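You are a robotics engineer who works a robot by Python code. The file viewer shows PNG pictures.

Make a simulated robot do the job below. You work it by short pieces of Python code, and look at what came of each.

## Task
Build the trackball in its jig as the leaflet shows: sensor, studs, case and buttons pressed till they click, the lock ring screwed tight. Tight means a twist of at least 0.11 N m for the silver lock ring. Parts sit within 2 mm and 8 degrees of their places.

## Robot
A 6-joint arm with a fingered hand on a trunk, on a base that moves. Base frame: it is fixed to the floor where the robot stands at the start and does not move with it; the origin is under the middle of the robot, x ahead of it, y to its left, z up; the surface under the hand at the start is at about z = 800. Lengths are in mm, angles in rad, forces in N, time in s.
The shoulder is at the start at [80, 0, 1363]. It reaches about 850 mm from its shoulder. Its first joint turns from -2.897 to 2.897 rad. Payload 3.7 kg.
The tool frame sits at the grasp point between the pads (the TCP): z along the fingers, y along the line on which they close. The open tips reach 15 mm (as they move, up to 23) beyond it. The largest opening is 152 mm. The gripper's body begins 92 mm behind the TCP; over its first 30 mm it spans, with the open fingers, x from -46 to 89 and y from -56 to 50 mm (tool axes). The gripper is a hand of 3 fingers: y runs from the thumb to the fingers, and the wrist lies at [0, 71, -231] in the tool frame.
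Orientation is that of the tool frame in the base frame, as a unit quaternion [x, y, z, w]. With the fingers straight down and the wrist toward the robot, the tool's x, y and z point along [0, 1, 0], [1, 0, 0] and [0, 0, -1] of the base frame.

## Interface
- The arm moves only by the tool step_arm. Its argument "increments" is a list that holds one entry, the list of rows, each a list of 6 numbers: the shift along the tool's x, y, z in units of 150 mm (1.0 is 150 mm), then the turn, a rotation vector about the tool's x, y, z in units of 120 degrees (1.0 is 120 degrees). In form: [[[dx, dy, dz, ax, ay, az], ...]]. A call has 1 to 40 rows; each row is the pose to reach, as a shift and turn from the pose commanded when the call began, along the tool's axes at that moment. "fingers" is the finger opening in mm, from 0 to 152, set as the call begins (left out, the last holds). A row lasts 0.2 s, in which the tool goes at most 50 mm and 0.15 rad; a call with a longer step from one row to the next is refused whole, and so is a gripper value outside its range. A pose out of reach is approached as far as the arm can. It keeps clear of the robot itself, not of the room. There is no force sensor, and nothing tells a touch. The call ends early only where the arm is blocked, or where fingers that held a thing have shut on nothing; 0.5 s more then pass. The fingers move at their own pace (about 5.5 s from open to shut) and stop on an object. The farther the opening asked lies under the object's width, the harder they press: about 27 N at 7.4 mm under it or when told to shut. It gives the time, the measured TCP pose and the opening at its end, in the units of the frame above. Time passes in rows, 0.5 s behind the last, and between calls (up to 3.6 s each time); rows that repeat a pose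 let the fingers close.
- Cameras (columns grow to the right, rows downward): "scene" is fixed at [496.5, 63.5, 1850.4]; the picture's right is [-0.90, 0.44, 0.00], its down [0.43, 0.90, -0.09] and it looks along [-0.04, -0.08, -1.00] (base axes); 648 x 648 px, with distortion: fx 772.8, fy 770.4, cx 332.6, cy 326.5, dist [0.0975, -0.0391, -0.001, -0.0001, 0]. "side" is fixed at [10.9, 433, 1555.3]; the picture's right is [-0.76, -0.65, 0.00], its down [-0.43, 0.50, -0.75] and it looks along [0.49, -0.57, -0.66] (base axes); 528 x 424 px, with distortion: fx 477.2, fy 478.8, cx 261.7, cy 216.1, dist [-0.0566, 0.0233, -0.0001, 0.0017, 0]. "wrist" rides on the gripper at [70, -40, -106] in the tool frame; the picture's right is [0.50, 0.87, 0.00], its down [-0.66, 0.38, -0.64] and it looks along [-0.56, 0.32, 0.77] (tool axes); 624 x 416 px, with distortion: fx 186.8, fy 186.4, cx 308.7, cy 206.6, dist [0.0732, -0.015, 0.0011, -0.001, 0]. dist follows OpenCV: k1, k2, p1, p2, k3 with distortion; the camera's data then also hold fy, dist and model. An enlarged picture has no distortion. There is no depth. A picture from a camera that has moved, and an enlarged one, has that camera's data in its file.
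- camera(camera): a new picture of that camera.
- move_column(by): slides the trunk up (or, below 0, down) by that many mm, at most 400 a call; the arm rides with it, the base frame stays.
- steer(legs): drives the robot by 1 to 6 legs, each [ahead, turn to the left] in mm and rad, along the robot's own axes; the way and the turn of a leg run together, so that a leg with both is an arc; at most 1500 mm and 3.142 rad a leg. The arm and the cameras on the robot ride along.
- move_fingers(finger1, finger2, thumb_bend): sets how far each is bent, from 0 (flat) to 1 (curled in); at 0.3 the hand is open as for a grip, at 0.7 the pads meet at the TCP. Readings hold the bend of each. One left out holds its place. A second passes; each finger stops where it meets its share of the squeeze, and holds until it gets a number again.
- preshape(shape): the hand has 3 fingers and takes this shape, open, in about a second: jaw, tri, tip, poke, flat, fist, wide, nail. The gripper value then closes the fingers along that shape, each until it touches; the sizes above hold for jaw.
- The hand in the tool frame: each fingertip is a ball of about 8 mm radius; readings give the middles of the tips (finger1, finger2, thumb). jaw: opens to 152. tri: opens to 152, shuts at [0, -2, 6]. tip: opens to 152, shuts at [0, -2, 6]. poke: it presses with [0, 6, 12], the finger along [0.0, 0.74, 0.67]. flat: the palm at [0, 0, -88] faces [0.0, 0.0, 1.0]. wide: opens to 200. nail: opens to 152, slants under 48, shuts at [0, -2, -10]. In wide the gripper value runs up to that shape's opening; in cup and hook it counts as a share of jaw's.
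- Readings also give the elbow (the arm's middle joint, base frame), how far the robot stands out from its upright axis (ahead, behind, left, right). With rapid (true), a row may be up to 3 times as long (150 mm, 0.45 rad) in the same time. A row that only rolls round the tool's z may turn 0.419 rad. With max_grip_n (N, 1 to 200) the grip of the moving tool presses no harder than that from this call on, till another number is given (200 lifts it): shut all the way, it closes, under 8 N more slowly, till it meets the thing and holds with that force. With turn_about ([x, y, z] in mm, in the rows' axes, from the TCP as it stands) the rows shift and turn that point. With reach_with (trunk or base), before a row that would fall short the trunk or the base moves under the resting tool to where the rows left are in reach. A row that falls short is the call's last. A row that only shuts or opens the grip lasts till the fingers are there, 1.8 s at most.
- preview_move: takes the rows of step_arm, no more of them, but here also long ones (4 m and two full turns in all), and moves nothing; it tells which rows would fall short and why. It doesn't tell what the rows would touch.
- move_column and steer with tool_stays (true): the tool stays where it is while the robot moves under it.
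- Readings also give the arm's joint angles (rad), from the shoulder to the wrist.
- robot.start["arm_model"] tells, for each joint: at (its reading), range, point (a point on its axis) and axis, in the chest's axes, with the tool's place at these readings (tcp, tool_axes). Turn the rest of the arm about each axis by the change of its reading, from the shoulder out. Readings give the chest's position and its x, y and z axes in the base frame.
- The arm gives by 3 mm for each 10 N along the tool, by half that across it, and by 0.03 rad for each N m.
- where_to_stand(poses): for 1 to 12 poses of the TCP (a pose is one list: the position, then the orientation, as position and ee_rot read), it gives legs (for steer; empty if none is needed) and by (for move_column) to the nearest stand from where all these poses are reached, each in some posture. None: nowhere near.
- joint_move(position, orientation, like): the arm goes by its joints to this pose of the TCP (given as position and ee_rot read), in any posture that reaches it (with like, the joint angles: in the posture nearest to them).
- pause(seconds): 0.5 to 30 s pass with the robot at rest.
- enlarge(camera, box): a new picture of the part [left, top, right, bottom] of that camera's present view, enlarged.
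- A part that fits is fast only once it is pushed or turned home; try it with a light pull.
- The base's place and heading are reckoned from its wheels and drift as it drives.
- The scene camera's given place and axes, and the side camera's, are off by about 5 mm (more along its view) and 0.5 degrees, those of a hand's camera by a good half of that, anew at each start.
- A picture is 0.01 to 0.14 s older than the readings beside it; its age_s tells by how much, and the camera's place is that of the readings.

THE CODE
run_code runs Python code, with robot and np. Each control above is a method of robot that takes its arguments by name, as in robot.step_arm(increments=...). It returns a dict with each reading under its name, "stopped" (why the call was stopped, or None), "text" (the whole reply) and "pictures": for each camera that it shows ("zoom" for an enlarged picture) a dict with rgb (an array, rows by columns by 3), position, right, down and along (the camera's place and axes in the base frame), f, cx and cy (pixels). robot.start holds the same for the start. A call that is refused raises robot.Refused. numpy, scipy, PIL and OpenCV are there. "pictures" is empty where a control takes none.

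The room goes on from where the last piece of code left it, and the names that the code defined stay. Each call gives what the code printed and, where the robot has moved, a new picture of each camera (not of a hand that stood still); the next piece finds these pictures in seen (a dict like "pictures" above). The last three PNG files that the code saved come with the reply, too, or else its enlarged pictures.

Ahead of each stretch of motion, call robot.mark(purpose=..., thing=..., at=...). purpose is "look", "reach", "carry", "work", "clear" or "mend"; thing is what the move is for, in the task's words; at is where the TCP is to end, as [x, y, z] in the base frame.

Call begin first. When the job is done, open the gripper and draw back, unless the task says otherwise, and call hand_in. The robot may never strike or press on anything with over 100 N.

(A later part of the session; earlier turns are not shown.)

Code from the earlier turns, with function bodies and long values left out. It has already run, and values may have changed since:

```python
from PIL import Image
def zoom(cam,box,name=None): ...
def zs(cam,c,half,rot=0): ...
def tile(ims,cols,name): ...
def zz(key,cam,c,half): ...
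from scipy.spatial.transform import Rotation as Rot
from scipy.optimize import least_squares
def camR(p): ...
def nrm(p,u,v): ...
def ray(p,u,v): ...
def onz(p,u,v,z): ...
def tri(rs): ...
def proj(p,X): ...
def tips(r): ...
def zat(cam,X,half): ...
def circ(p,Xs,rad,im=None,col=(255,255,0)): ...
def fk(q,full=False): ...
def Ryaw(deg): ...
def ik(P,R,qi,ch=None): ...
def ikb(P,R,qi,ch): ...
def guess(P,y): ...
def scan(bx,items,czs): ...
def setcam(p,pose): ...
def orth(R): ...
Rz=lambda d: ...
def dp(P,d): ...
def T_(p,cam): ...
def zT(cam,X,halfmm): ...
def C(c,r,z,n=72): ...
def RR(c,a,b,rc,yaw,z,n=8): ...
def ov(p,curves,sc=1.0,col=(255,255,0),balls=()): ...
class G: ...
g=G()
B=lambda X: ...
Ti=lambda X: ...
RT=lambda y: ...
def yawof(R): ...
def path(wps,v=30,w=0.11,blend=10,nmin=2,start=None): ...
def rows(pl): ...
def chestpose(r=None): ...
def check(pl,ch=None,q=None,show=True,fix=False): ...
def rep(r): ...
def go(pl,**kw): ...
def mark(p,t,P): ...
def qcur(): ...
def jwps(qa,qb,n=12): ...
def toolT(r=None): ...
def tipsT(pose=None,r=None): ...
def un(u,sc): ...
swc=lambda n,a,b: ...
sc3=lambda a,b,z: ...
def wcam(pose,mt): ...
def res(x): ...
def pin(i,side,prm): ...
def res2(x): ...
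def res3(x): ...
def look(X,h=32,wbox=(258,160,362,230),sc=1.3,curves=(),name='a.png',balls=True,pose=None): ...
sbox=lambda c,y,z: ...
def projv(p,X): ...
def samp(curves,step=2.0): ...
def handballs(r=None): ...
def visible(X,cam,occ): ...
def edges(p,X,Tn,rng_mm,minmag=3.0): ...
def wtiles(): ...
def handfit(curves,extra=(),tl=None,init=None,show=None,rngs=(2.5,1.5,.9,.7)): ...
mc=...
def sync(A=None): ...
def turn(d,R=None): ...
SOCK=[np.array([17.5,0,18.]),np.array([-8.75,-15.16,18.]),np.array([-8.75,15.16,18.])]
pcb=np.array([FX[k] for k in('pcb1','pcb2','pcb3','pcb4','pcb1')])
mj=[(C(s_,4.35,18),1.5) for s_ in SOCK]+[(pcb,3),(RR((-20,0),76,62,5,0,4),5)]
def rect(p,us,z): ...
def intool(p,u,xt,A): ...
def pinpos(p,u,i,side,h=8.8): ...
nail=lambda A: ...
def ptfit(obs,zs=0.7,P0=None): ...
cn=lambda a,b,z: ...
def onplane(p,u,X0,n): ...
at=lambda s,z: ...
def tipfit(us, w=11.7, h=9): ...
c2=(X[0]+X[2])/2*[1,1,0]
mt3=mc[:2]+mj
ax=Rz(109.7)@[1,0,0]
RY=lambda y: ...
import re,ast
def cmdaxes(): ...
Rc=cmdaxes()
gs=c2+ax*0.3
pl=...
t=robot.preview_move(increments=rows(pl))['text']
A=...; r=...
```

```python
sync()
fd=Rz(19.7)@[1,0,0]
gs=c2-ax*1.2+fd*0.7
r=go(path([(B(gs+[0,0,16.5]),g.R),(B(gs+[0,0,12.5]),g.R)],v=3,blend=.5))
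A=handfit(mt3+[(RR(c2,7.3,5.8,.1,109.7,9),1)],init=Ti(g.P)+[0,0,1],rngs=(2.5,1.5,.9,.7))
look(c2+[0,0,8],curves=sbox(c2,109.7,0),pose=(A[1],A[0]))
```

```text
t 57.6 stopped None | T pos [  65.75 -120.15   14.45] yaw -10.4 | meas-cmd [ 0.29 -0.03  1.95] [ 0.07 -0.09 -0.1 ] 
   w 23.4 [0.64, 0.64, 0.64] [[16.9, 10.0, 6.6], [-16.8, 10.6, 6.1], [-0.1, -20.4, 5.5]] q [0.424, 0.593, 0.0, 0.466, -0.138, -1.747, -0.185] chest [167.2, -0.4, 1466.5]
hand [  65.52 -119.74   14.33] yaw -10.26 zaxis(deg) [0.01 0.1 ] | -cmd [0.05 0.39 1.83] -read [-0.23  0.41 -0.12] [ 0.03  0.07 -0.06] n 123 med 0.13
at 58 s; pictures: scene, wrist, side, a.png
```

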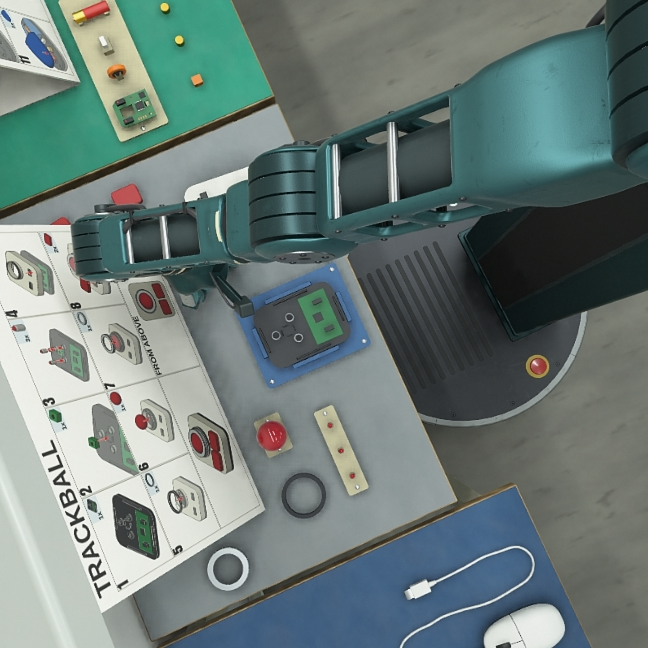

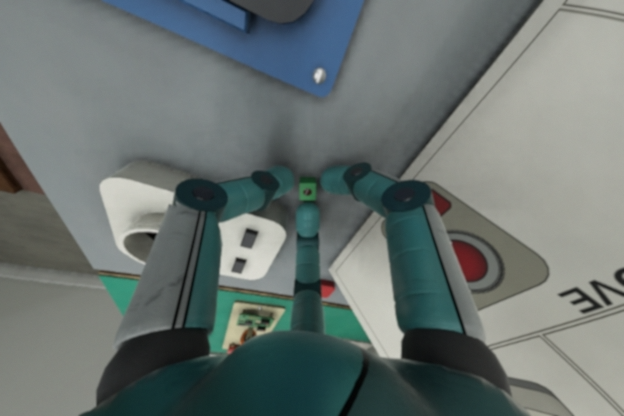

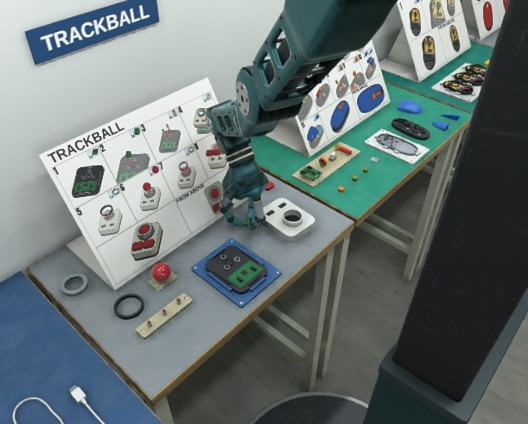

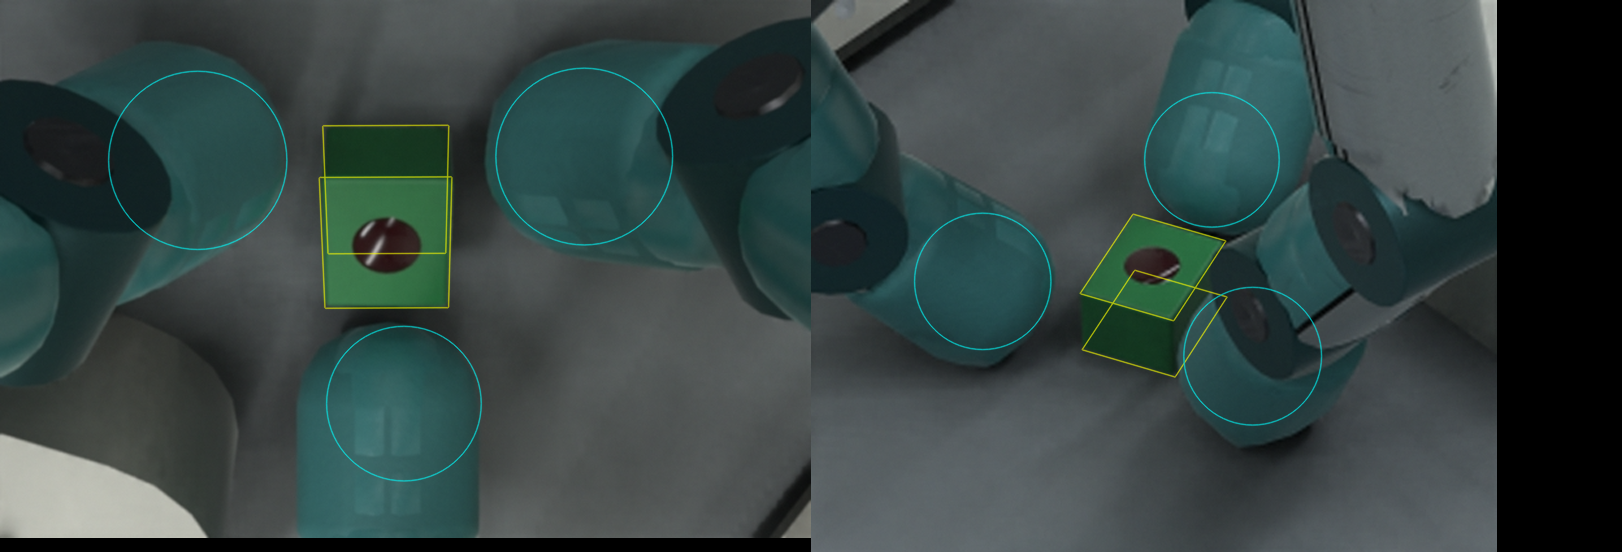

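```python
t=(B(gs+[0,0,13.0]),g.R)
r=go([t]*6,fingers=0,max_grip_n=6)
look(c2+[0,0,8],curves=sbox(c2,109.7,0),pose=(A[1],A[0]),balls=False,h=24,wbox=(273,168,345,216))
```

```text
t 59.9 stopped None | T pos [  66.06 -120.34   14.25] yaw -10.4 | meas-cmd [ 0.59 -0.23  1.25] [ 0.09  0.07 -0.1 ] 
   w 13.1 [0.67, 0.68, 0.67] [[11.9, 6.5, 6.0], [-11.0, 6.1, 5.6], [-0.8, -14.8, 6.5]] q [0.426, 0.595, 0.0, 0.464, -0.136, -1.745, -0.187] chest [167.6, -0.4, 1466.4]
at 60 s; pictures: scene, wrist, side, a.png
```

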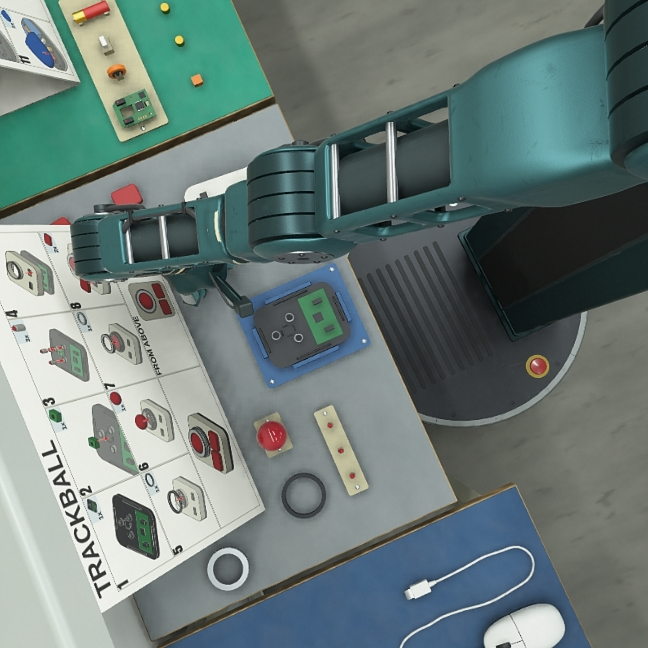

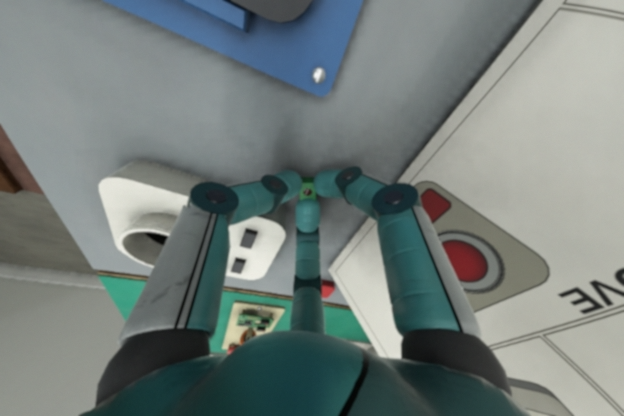

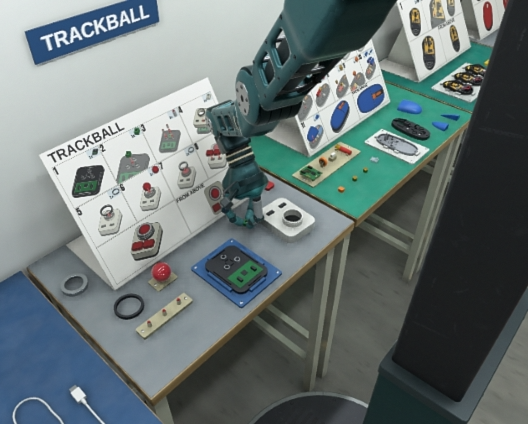

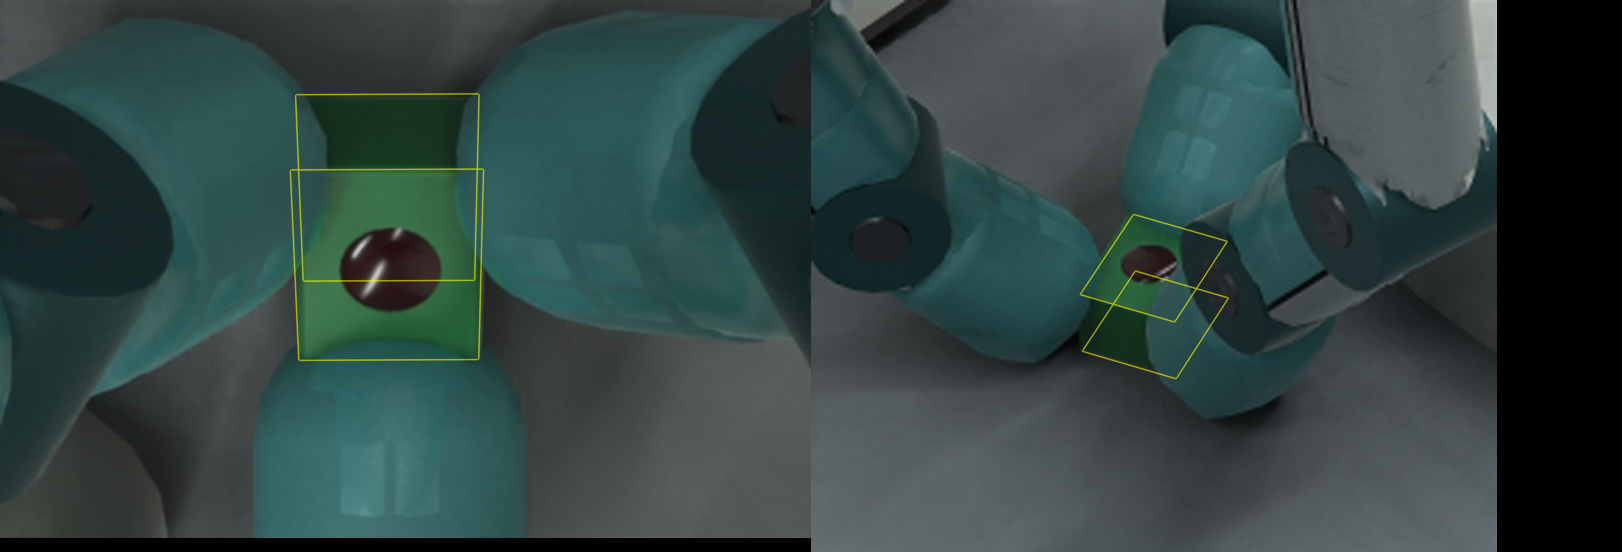

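```python
mark('carry','sensor',B([-1,0,27]))
pl=path([(B(gs+[0,0,21]),g.R),(B([68,-100,22]),RT(-22)),(B([62,-90,23]),RT(-120))],v=7,w=0.1,blend=3);print(len(pl))
t=robot.preview_move(increments=rows(pl))['text'];print(t)
assert t.startswith('every')
r=go(pl)
A=handfit(mt3,init=Ti(g.last['position'])-[3,2,0],rngs=(4,2.5,1.5,.9,.7))
sin_=lambda A:A[1]+A[0]@SIN
SIN=Ryaw(-120).T@[0.9,0.6,-14.2]
look(A[1]-[0,0,8],curves=sbox(sin_(A),0,sin_(A)[2]),pose=(A[1],A[0]),balls=False,h=24,wbox=(273,168,345,216))
```

```text
23
every row is in reach
fingertips at the last pose, as now bent (base frame): [[574.0, -147.0, 818.0], [555.0, -134.0, 819.0], [575.0, -123.0, 818.0]]
t 64.9 stopped None | T pos [ 62.29 -91.16  23.25] yaw -119.81 | meas-cmd [ 0.24 -1.17  0.25] [-0.03 -0.11  0.19] 
   w 13.1 [0.67, 0.68, 0.67] [[11.9, 6.5, 6.0], [-11.6, 6.2, 5.8], [-0.8, -14.8, 6.5]] q [0.599, 0.171, 0.0, 1.216, 0.703, -1.459, 1.419] chest [169.0, -1.6, 1467.1]
hand [ 59.43 -91.52  23.17] yaw -119.46 zaxis(deg) [0.13 0.02] | -cmd [-2.57 -1.52  0.17] -read [-2.85 -0.36 -0.08] [ 0.05 -0.02  0.15] n 63 med 0.12
at 65 s; pictures: scene, wrist, side, a.png
```

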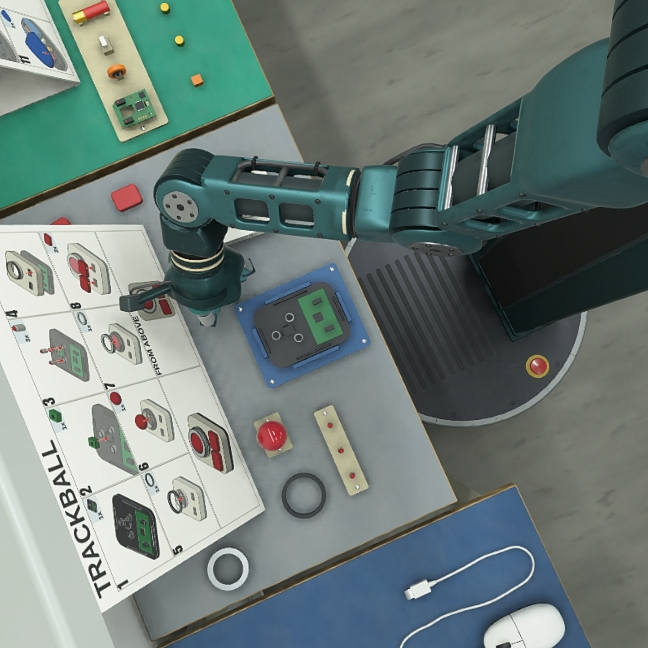

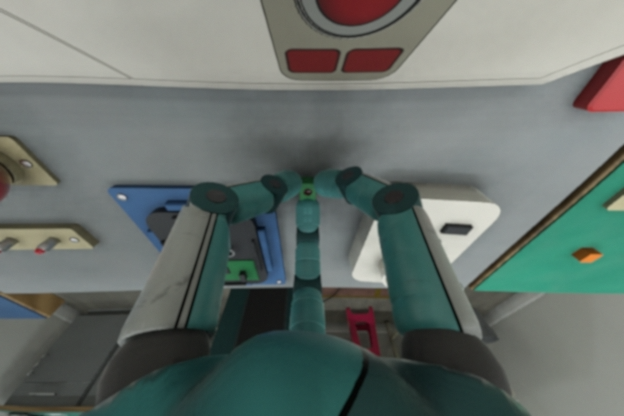

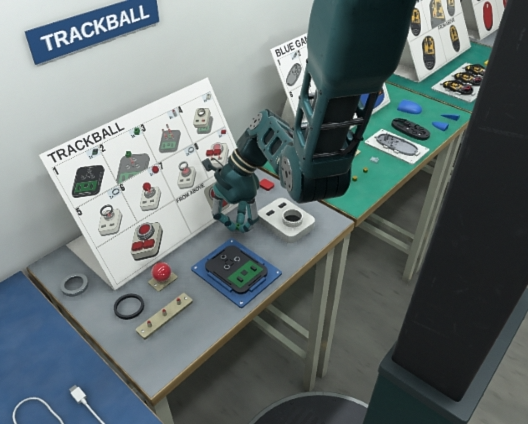

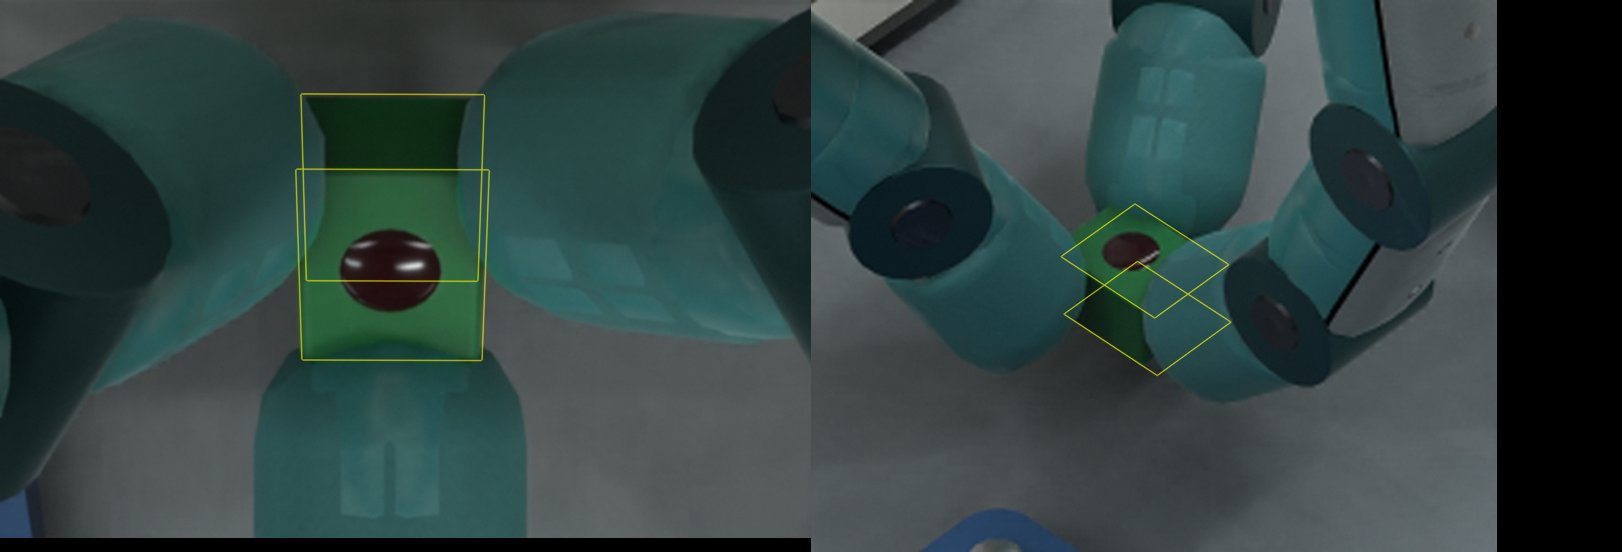

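```python
sync((A[0],A[1]+[1.8,0,0]))
pl=path([(B([58,-86,41]),g.R),(B([-0.9,-0.7,41]),g.R),(B([-0.9,-0.7,33]),g.R)],v=16,blend=4)
r=go(pl)
ribs=[RR((sx*8.5,0),.8,3.9,.05,0,14.5,2) for sx in(1,-1)]+[RR((0,sy*7),3.9,.8,.05,0,14.5,2) for sy in(1,-1)]
mj=[(C(s_,4.35,18),1.0) for s_ in SOCK]+[(pcb,2),(RR((-20,0),76,62,5,0,4),3)]
A=handfit(mj+mc[:2],init=Ti(g.last['position']),rngs=(3,2,1.2,.9,.7),show='b.png')
look(A[1]-[0,0,12],curves=sbox(sin_(A),0,sin_(A)[2])+ribs+[c[0] for c in mj[:3]],pose=(A[1],A[0]),balls=False,h=24,wbox=(268,158,352,214))
```

```text
t 67.4 stopped None | T pos [-0.87 -4.01 33.02] yaw -119.7 | meas-cmd [-0.09 -3.31  0.02] [-0.03 -0.11  0.3 ] 
   w 13.2 [0.67, 0.67, 0.67] [[11.9, 6.5, 6.0], [-11.6, 6.2, 5.8], [-0.8, -14.8, 6.5]] q [0.422, -0.133, 0.0, 1.604, 0.702, -1.41, 1.607] chest [169.0, -1.6, 1467.1]
hand [ 0.09 -1.48 31.8 ] yaw -119.59 zaxis(deg) [-0.15 -0.01] | -cmd [ 0.99 -0.78 -1.2 ] -read [ 0.96  2.53 -1.22] [ 0.02  0.26 -0.1 ] n 340 med 0.12
at 67 s; pictures: scene, wrist, side, b.png, a.png
```

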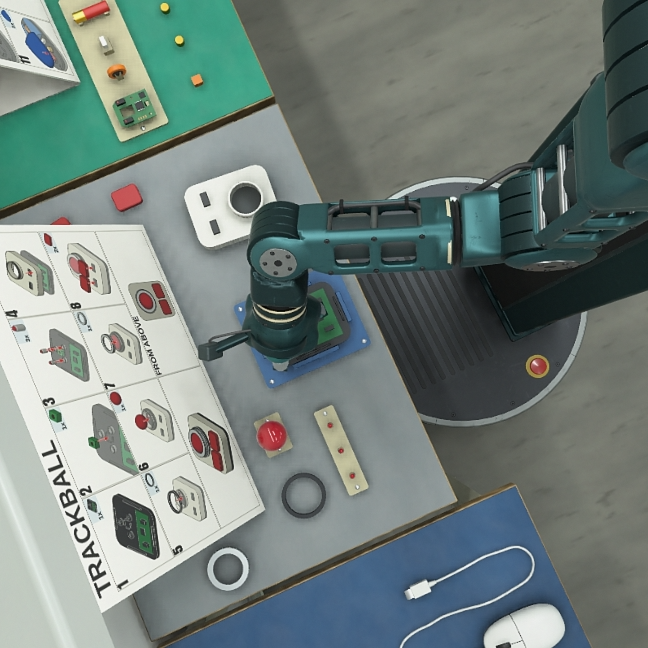

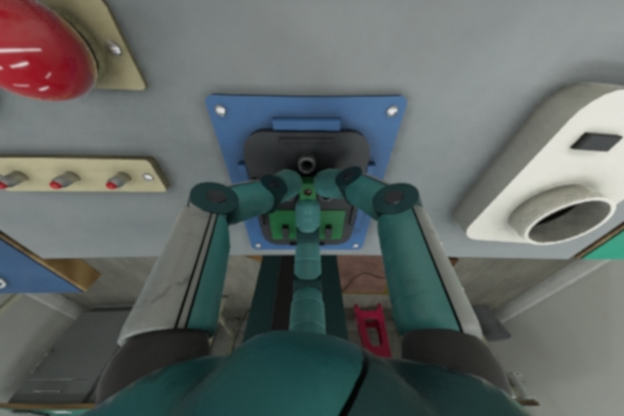

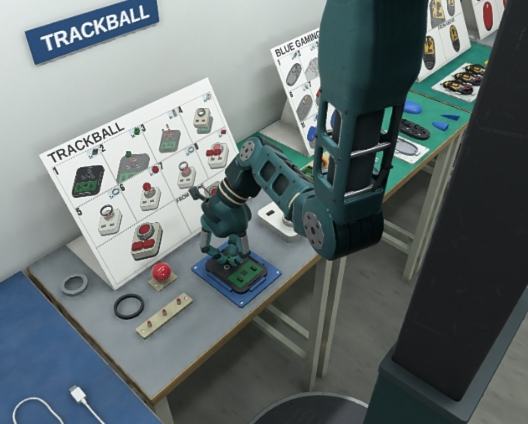

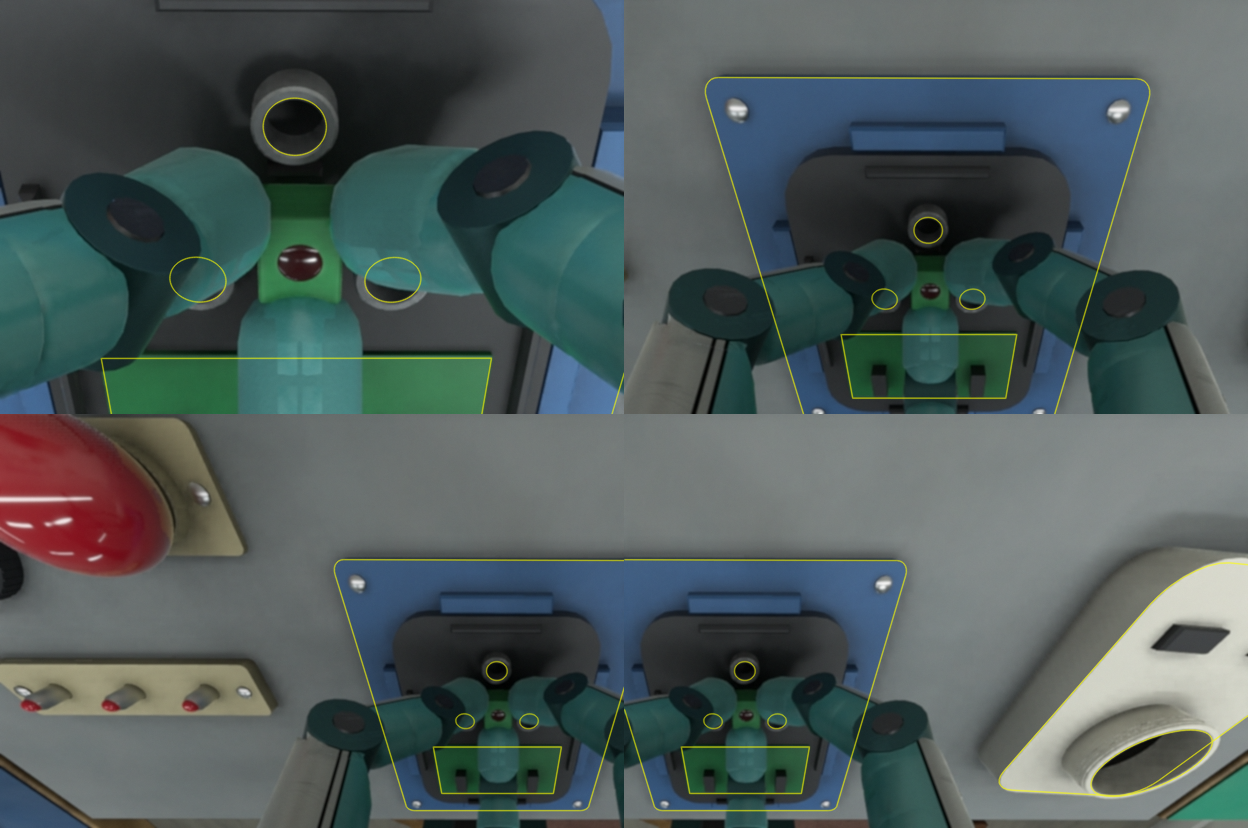

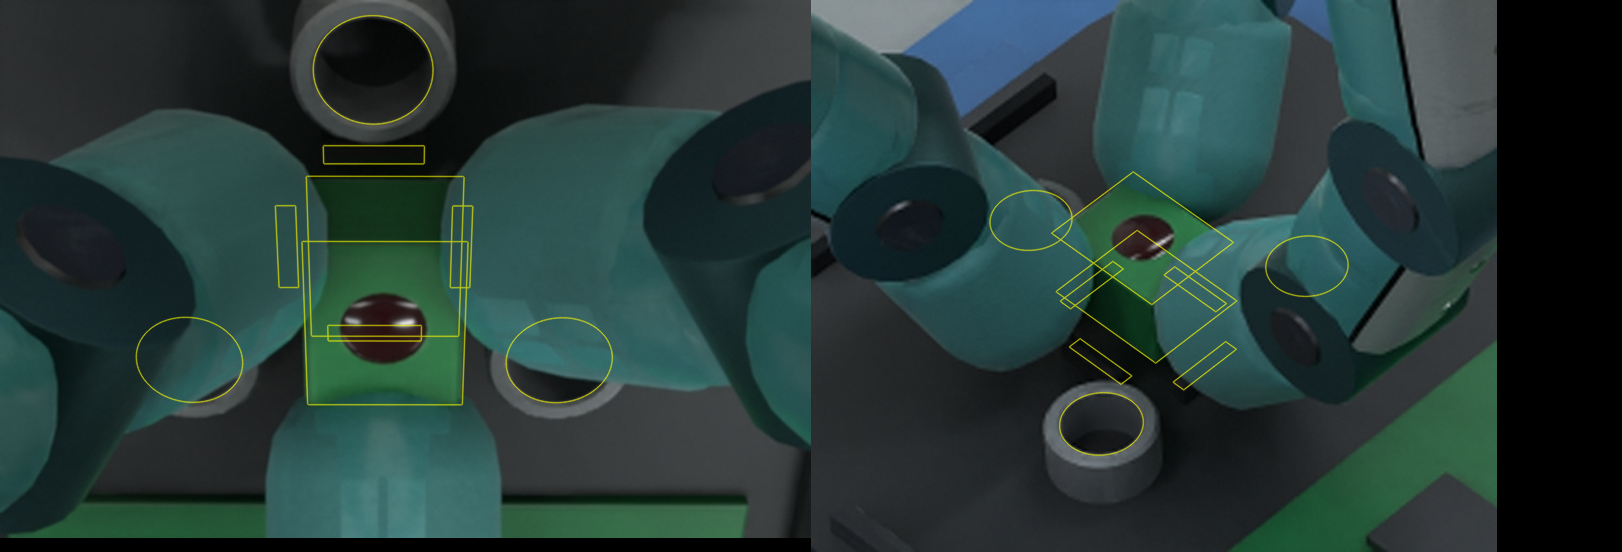

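```python
sync();SIN=Ryaw(-120).T@[0.85,0.7,-14.2]
r=go(path([(B([-0.85,-0.7,29.7]),turn(-0.35))],v=2))
A=handfit(mj+mc[:2],init=Ti(g.P),rngs=(2,1.2,.9,.7));print(sin_(A))
look(A[1]-[0,0,12],curves=sbox(sin_(A),0,sin_(A)[2])[1:],pose=(A[1],A[0]),balls=False,h=24,wbox=(268,158,352,214),sc=1)
```

```text
t 68.5 stopped None | T pos [-0.5  -1.61 30.11] yaw -120.31 | meas-cmd [ 0.31 -0.92  0.41] [0.   0.   0.04] 
   w 12.9 [0.67, 0.67, 0.67] [[11.9, 6.5, 6.0], [-11.6, 6.2, 5.8], [-0.8, -14.8, 6.5]] q [0.419, -0.14, 0.0, 1.607, 0.702, -1.4, 1.614] chest [169.1, -1.6, 1467.1]
hand [-1.29  0.15 30.74] yaw -120.08 zaxis(deg) [-0.19 -0.02] | -cmd [-0.44  0.85  1.04] -read [-0.78  1.76  0.62] [-0.02  0.19  0.03] n 342 med 0.11
[-0.48  0.84 16.53]
at 68 s; pictures: scene, wrist, side, a.png
```

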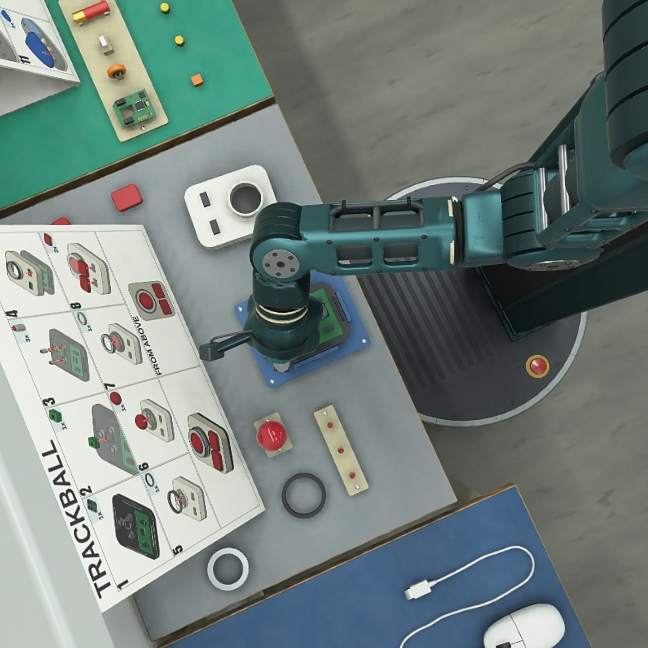

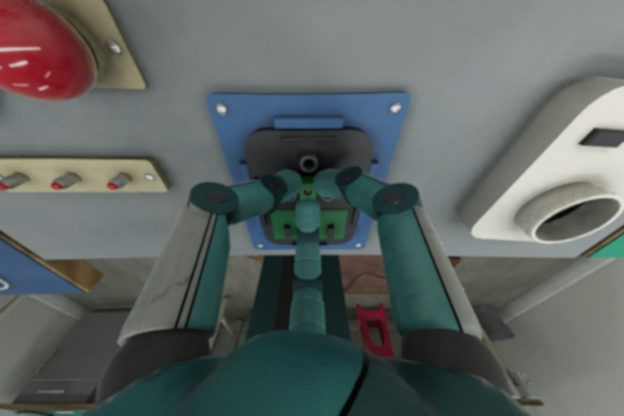

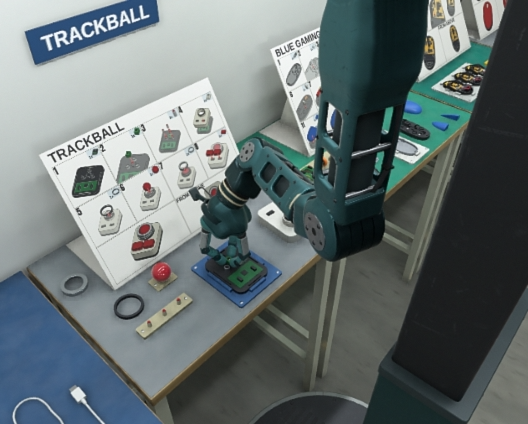

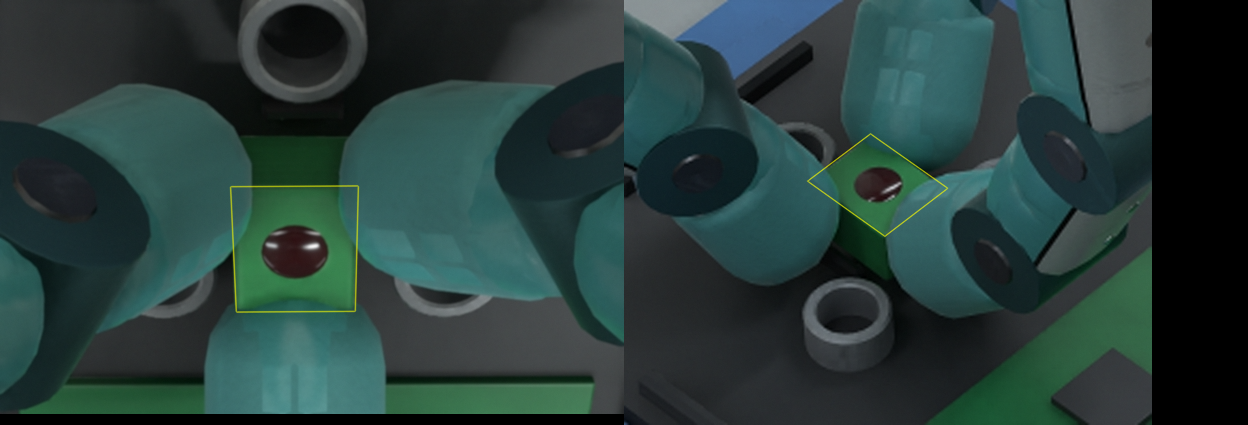

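```python
sync()
r=go(path([(B([-0.85,-0.65,29.3]),g.R)],v=2))
A=handfit(mj+mc[:2],init=Ti(g.P),rngs=(2,1.2,.9,.7));print(sin_(A))
def blank(): Image.new('RGB',(8,8)).save('a.png')
blank()
```

```text
t 69.6 stopped None | T pos [-0.31 -1.54 29.95] yaw -120.31 | meas-cmd [ 0.51 -0.91  0.65] [0.   0.   0.04] 
   w 12.9 [0.67, 0.67, 0.67] [[11.9, 6.5, 6.0], [-11.6, 6.2, 5.8], [-0.8, -14.8, 6.5]] q [0.422, -0.136, 0.0, 1.599, 0.702, -1.4, 1.609] chest [169.0, -1.5, 1467.1]
hand [-0.75 -1.16 29.8 ] yaw -120.09 zaxis(deg) [-0.21 -0.02] | -cmd [ 0.1  -0.51  0.5 ] -read [-0.44  0.38 -0.15] [-0.02  0.21  0.02] n 341 med 0.12
[ 0.05 -0.47 15.59]
at 70 s; pictures: scene, wrist, side, a.png
```

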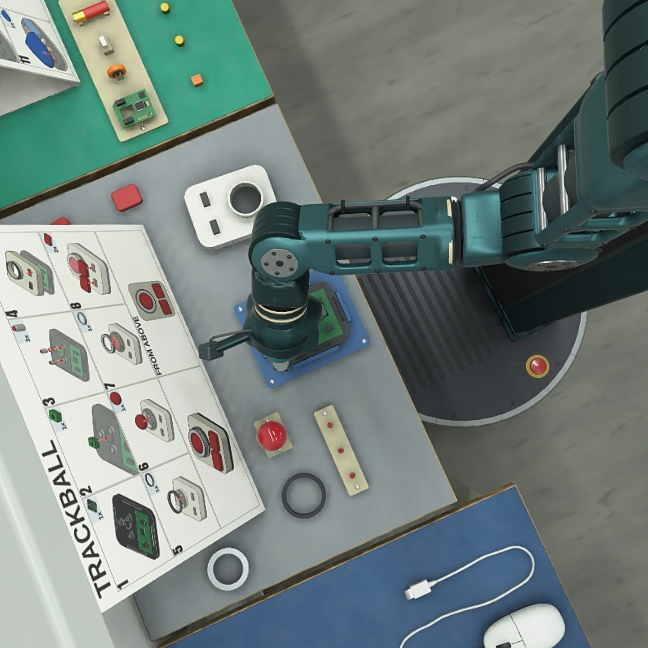

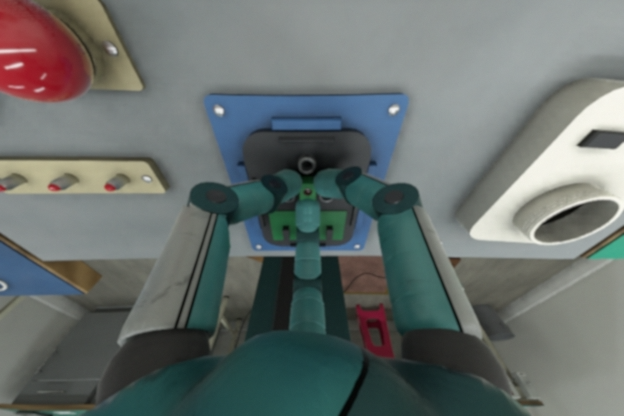

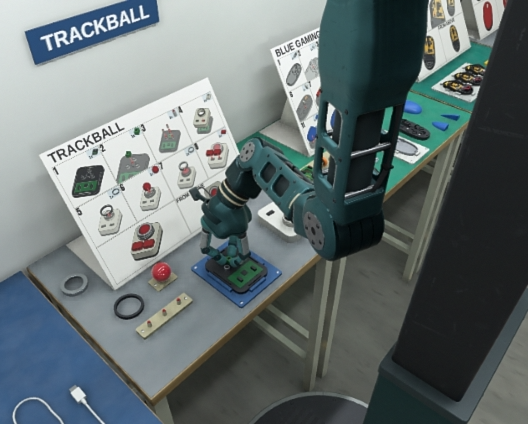

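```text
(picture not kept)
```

```python
r=go(path([(B([-0.85,-0.35,25.6]),g.R)],v=1.5))
A=handfit(mj+mc[:2],init=Ti(g.P)+[0,0,1.3],rngs=(2,1.2,.9,.7));print(sin_(A))
look([0,0,18],curves=sbox((0,0),0,12)+[C((0,0),3.2,21.1)],pose=(A[1],A[0]),balls=False,h=20,wbox=(273,162,345,210),sc=1.2)
```

```text
t 70.9 stopped None | T pos [-1.38 -2.28 26.95] yaw -120.31 | meas-cmd [-0.61 -1.91  1.35] [0.   0.   0.04] 
   w 12.7 [0.67, 0.68, 0.66] [[11.9, 6.5, 6.0], [-11.6, 6.2, 5.8], [-0.8, -14.8, 6.5]] q [0.422, -0.133, 0.0, 1.585, 0.705, -1.389, 1.6] chest [168.8, -1.6, 1467.1]
hand [-0.81 -0.92 26.84] yaw -120.05 zaxis(deg) [-0.11 -0.02] | -cmd [ 0.04 -0.57  1.24] -read [ 0.57  1.36 -0.11] [-0.02  0.11  0.06] n 337 med 0.14
[ 0.01 -0.23 12.64]
at 71 s; pictures: scene, wrist, side, a.png
```

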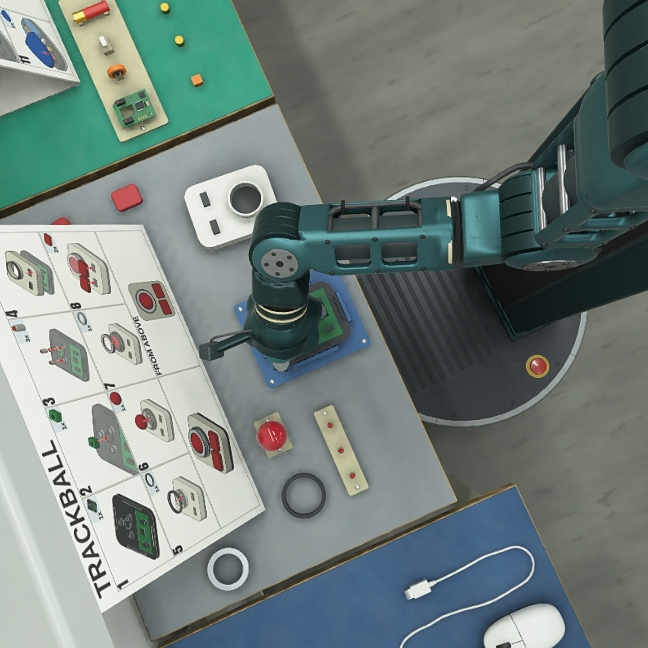

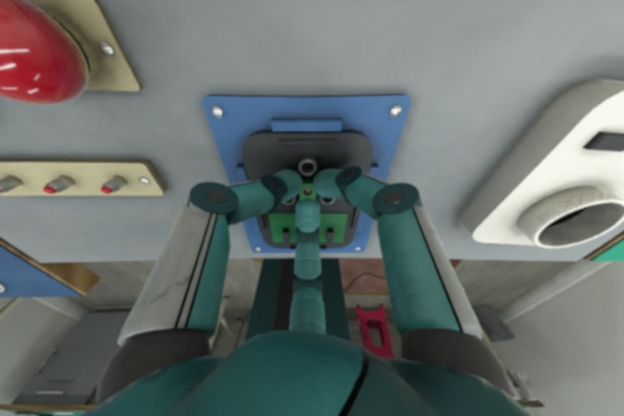

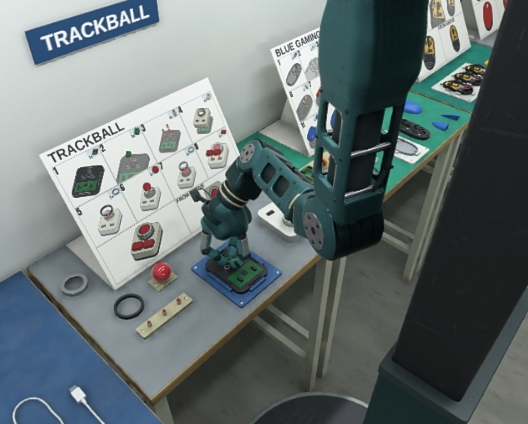

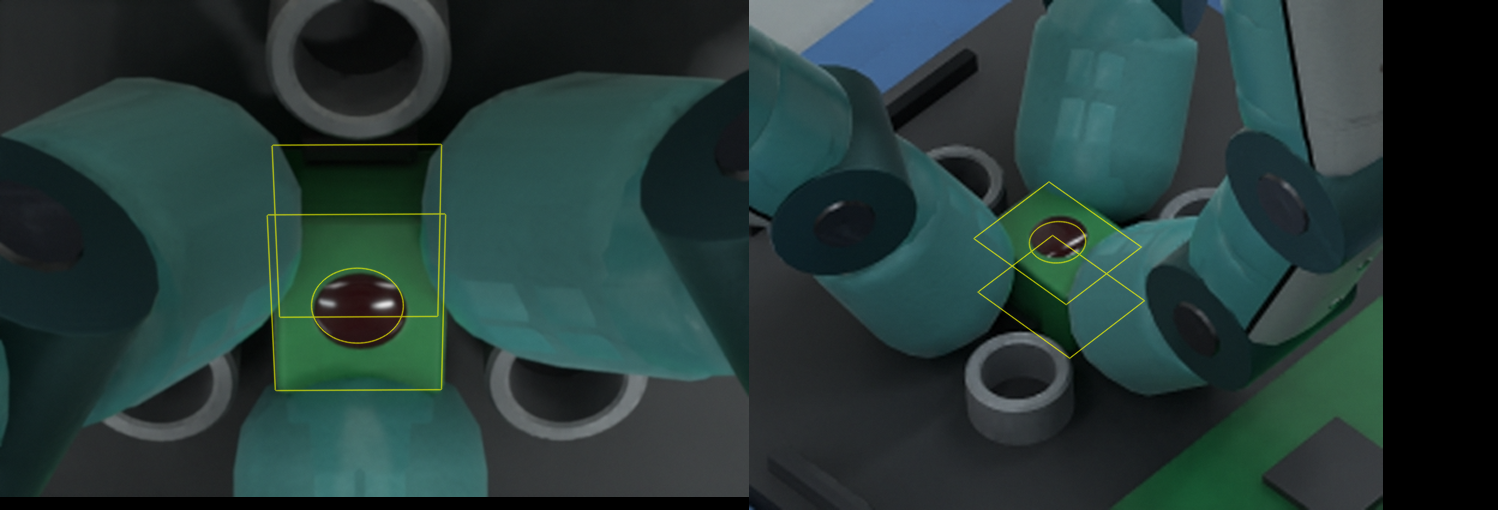

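```python
mark('work','sensor',B([0,0,35]))
r=go([(g.P+[0,0,1.2],g.R)]+path([(B([-0.5,0,40]),g.R)],v=6,start=(g.P+[0,0,1.2],g.R)),fingers=21)
d0=zT('side',[0,0,18],14)
pl=path([(B([-0.3,0.2,38]),g.R)],v=.6);pl+=path([(B([-0.3,0.2,25.5]),g.R)],v=2.5,start=pl[-1])
r=go(pl,fingers=0,max_grip_n=12)
A=handfit(mj+mc[:2],init=[-.3,0,35],rngs=(3,2,1.2,.9,.7))
look([0,0,18],curves=sbox((0,0),0,12)+[C((0,0),3.2,21.1)],pose=(A[1],A[0]),balls=False,h=20,wbox=(273,162,345,210),sc=1.2)
ov(d0,sbox((0,0),0,12)[1:]+[C((0,0),3.2,21.1)]).save('b.png')
```

```text
t 72.3 stopped None | T pos [-1.41 -1.48 40.25] yaw -120.31 | meas-cmd [-0.97 -1.45  0.25] [0.   0.   0.04] 
   w 20.7 [0.65, 0.65, 0.65] [[15.5, 9.0, 6.0], [-16.1, 8.3, 6.8], [-0.4, -17.2, 6.4]] q [0.417, -0.143, 0.0, 1.646, 0.698, -1.424, 1.639] chest [169.1, -1.6, 1467.1]
t 75.6 stopped None | T pos [ 0.99 -1.49 36.75] yaw -120.31 | meas-cmd [ 1.23 -1.74 11.25] [-0.16 -0.55  0.04] 
   w 0.0 [0.71, 0.7, 0.7] [[5.6, 2.6, 6.1], [-8.1, 3.3, 7.2], [-0.1, -6.0, 5.9]] q [0.417, -0.136, 0.0, 1.62, 0.703, -1.407, 1.621] chest [164.9, 0.1, 1468.2]
hand [-0.06  0.01 36.48] yaw -120.08 zaxis(deg) [0.43 0.1 ] | -cmd [ 0.24 -0.19 10.98] -read [-1.05  1.51 -0.27] [0.24 0.13 0.03] n 309 med 0.15
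at 76 s; pictures: scene, wrist, side, a.png, b.png
```

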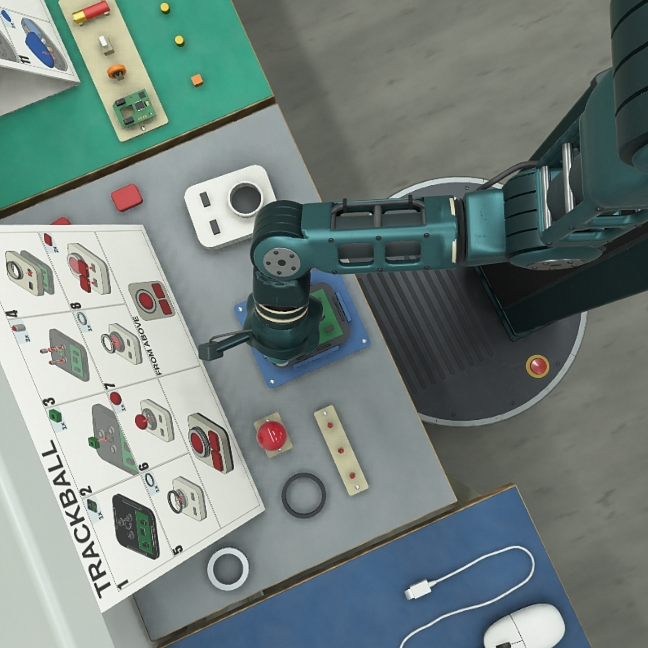

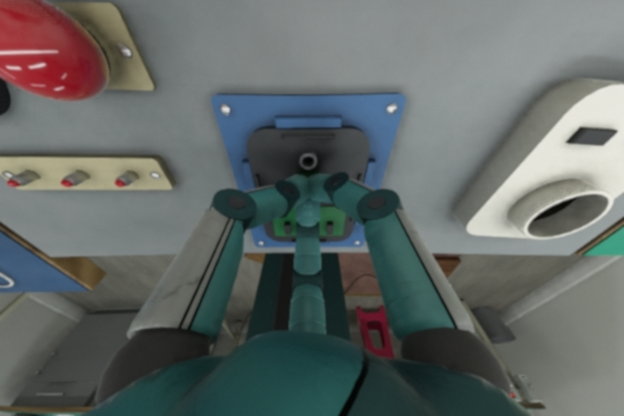

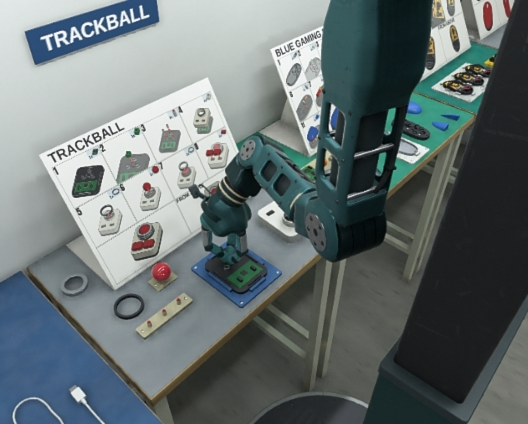

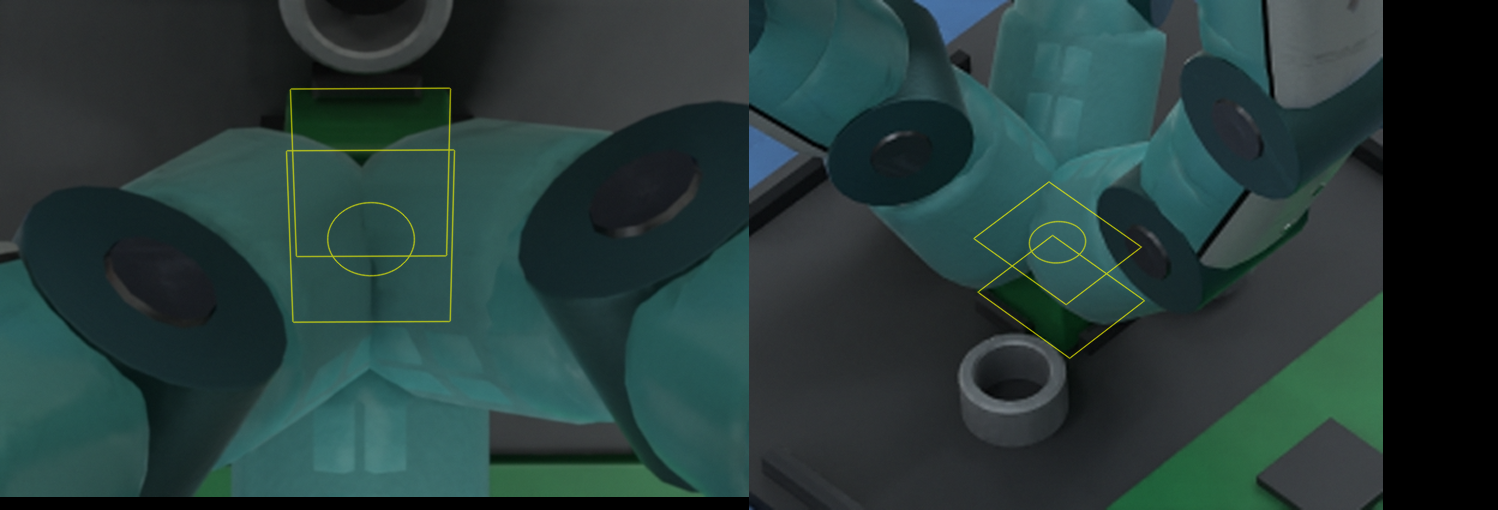

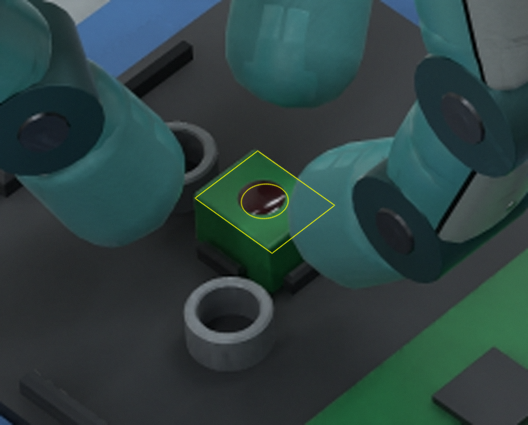

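```python
r=go(path([(B([-0.5,0,38.5]),g.R)],v=5))
r=go(path([(B([-0.7,0,37]),g.R)],v=.8)+path([(B([-0.8,0,27.2]),g.R)],v=4,start=(B([-0.7,0,37]),g.R)),fingers=22)
def objfit(ps,curves,x0,dof,occ=(),rngs=(1.5,1,.6),prior=None,piv=(0,0,0)):
    """fit rigid shift (x,y,z,rx,ry,rz in deg) of model curves in pictures ps"""
    X,Tn=samp(curves);x=np.array(x0,float);piv=np.array(piv,float)
    tf=lambda x,X:(X-piv)@Rot.from_rotvec(np.radians(x[3:])).as_matrix().T+piv+x[:3]
    for rg in rngs:
        E=[]
        for p in ps:
            Y=tf(x,X);ok,U,n,sc=edges(p,Y,Tn@Rot.from_rotvec(np.radians(x[3:])).as_matrix().T,rg,2.0);ok&=visible(Y,p['position'],occ);E.append((p,X[ok],U[ok],n[ok],sc[ok]))
        def er(y):
            z=x.copy();z[dof]=y;return np.concatenate([((projv(p,tf(z,X_))[0]-U)*n).sum(1)*sc for p,X_,U,n,sc in E if len(X_)])
        s=least_squares(er,x[dof]+1e-4,loss='cauchy',f_scale=.15);x[dof]=s.x
    print('fit',x,'n',[len(e[1]) for e in E],'med',round(np.median(abs(er(s.x))),2));return x
def occT(A): return [(A[1]+A[0]@c,r-1.5) for c,r in handballs()]
mplate=[(RR((-20,0),76,62,5,0,4),2.5)]
mbase=[(C(s_,4.35,18),.7) for s_ in SOCK]+[(pcb,2)]
def mv(curves,x): return [((np.array(c)@Rot.from_rotvec(np.radians(x[3:])).as_matrix().T+x[:3]),s) for c,s in curves]
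def basefit(x0,mb=None,dof=[0,1,5]):
    ps=[zT('side',[0,0,18],30),zT('side',[-47,0,14],48),zT('scene',[-30,0,14],55)]
    return objfit(ps,mb or mbase,x0,dof,occT((g.TR.T@g.R,Ti(g.P))))
g.bx=basefit([0.3,.4,0,0,0,0])
A=handfit(mv(mbase,g.bx)+mplate+mc[:2],init=Ti(g.P),rngs=(2,1.2,.9,.7))
look([0,0,18],curves=sbox(g.bx,g.bx[5],12)[1:]+[C(g.bx,3.2,21.1)],pose=(A[1],A[0]),balls=False,h=20,wbox=(273,162,345,210),sc=1.2)
```

```text
t 77.1 stopped None | T pos [ 0.26 -0.82 39.15] yaw -120.2 | meas-cmd [ 0.73 -0.85  0.65] [0.   0.   0.15] 
   w 0.0 [0.7, 0.7, 0.7] [[6.0, 3.0, 6.5], [-7.6, 4.3, 5.4], [-0.6, -6.3, 6.6]] q [0.419, -0.138, 0.0, 1.635, 0.698, -1.422, 1.634] chest [166.9, -1.2, 1467.3]
t 79.7 stopped None | T pos [-1.74 -0.79 27.95] yaw -120.2 | meas-cmd [-0.97 -0.76  0.75] [0.   0.   0.15] 
   w 22.8 [0.64, 0.64, 0.64] [[16.9, 10.3, 5.9], [-16.4, 10.2, 6.1], [-0.4, -20.1, 6.4]] q [0.419, -0.134, 0.0, 1.59, 0.703, -1.389, 1.606] chest [166.7, -1.2, 1467.4]
fit [ 0.43  0.27  0.    0.    0.   -0.11] n [92, 166, 46] med 0.14
hand [-0.77 -0.02 27.54] yaw -120.08 zaxis(deg) [-0.14 -0.  ] | -cmd [ 0.03 -0.02  0.34] -read [ 0.97  0.77 -0.41] [-0.01  0.14 -0.08] n 421 med 0.12
at 80 s; pictures: scene, wrist, side, a.png
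```

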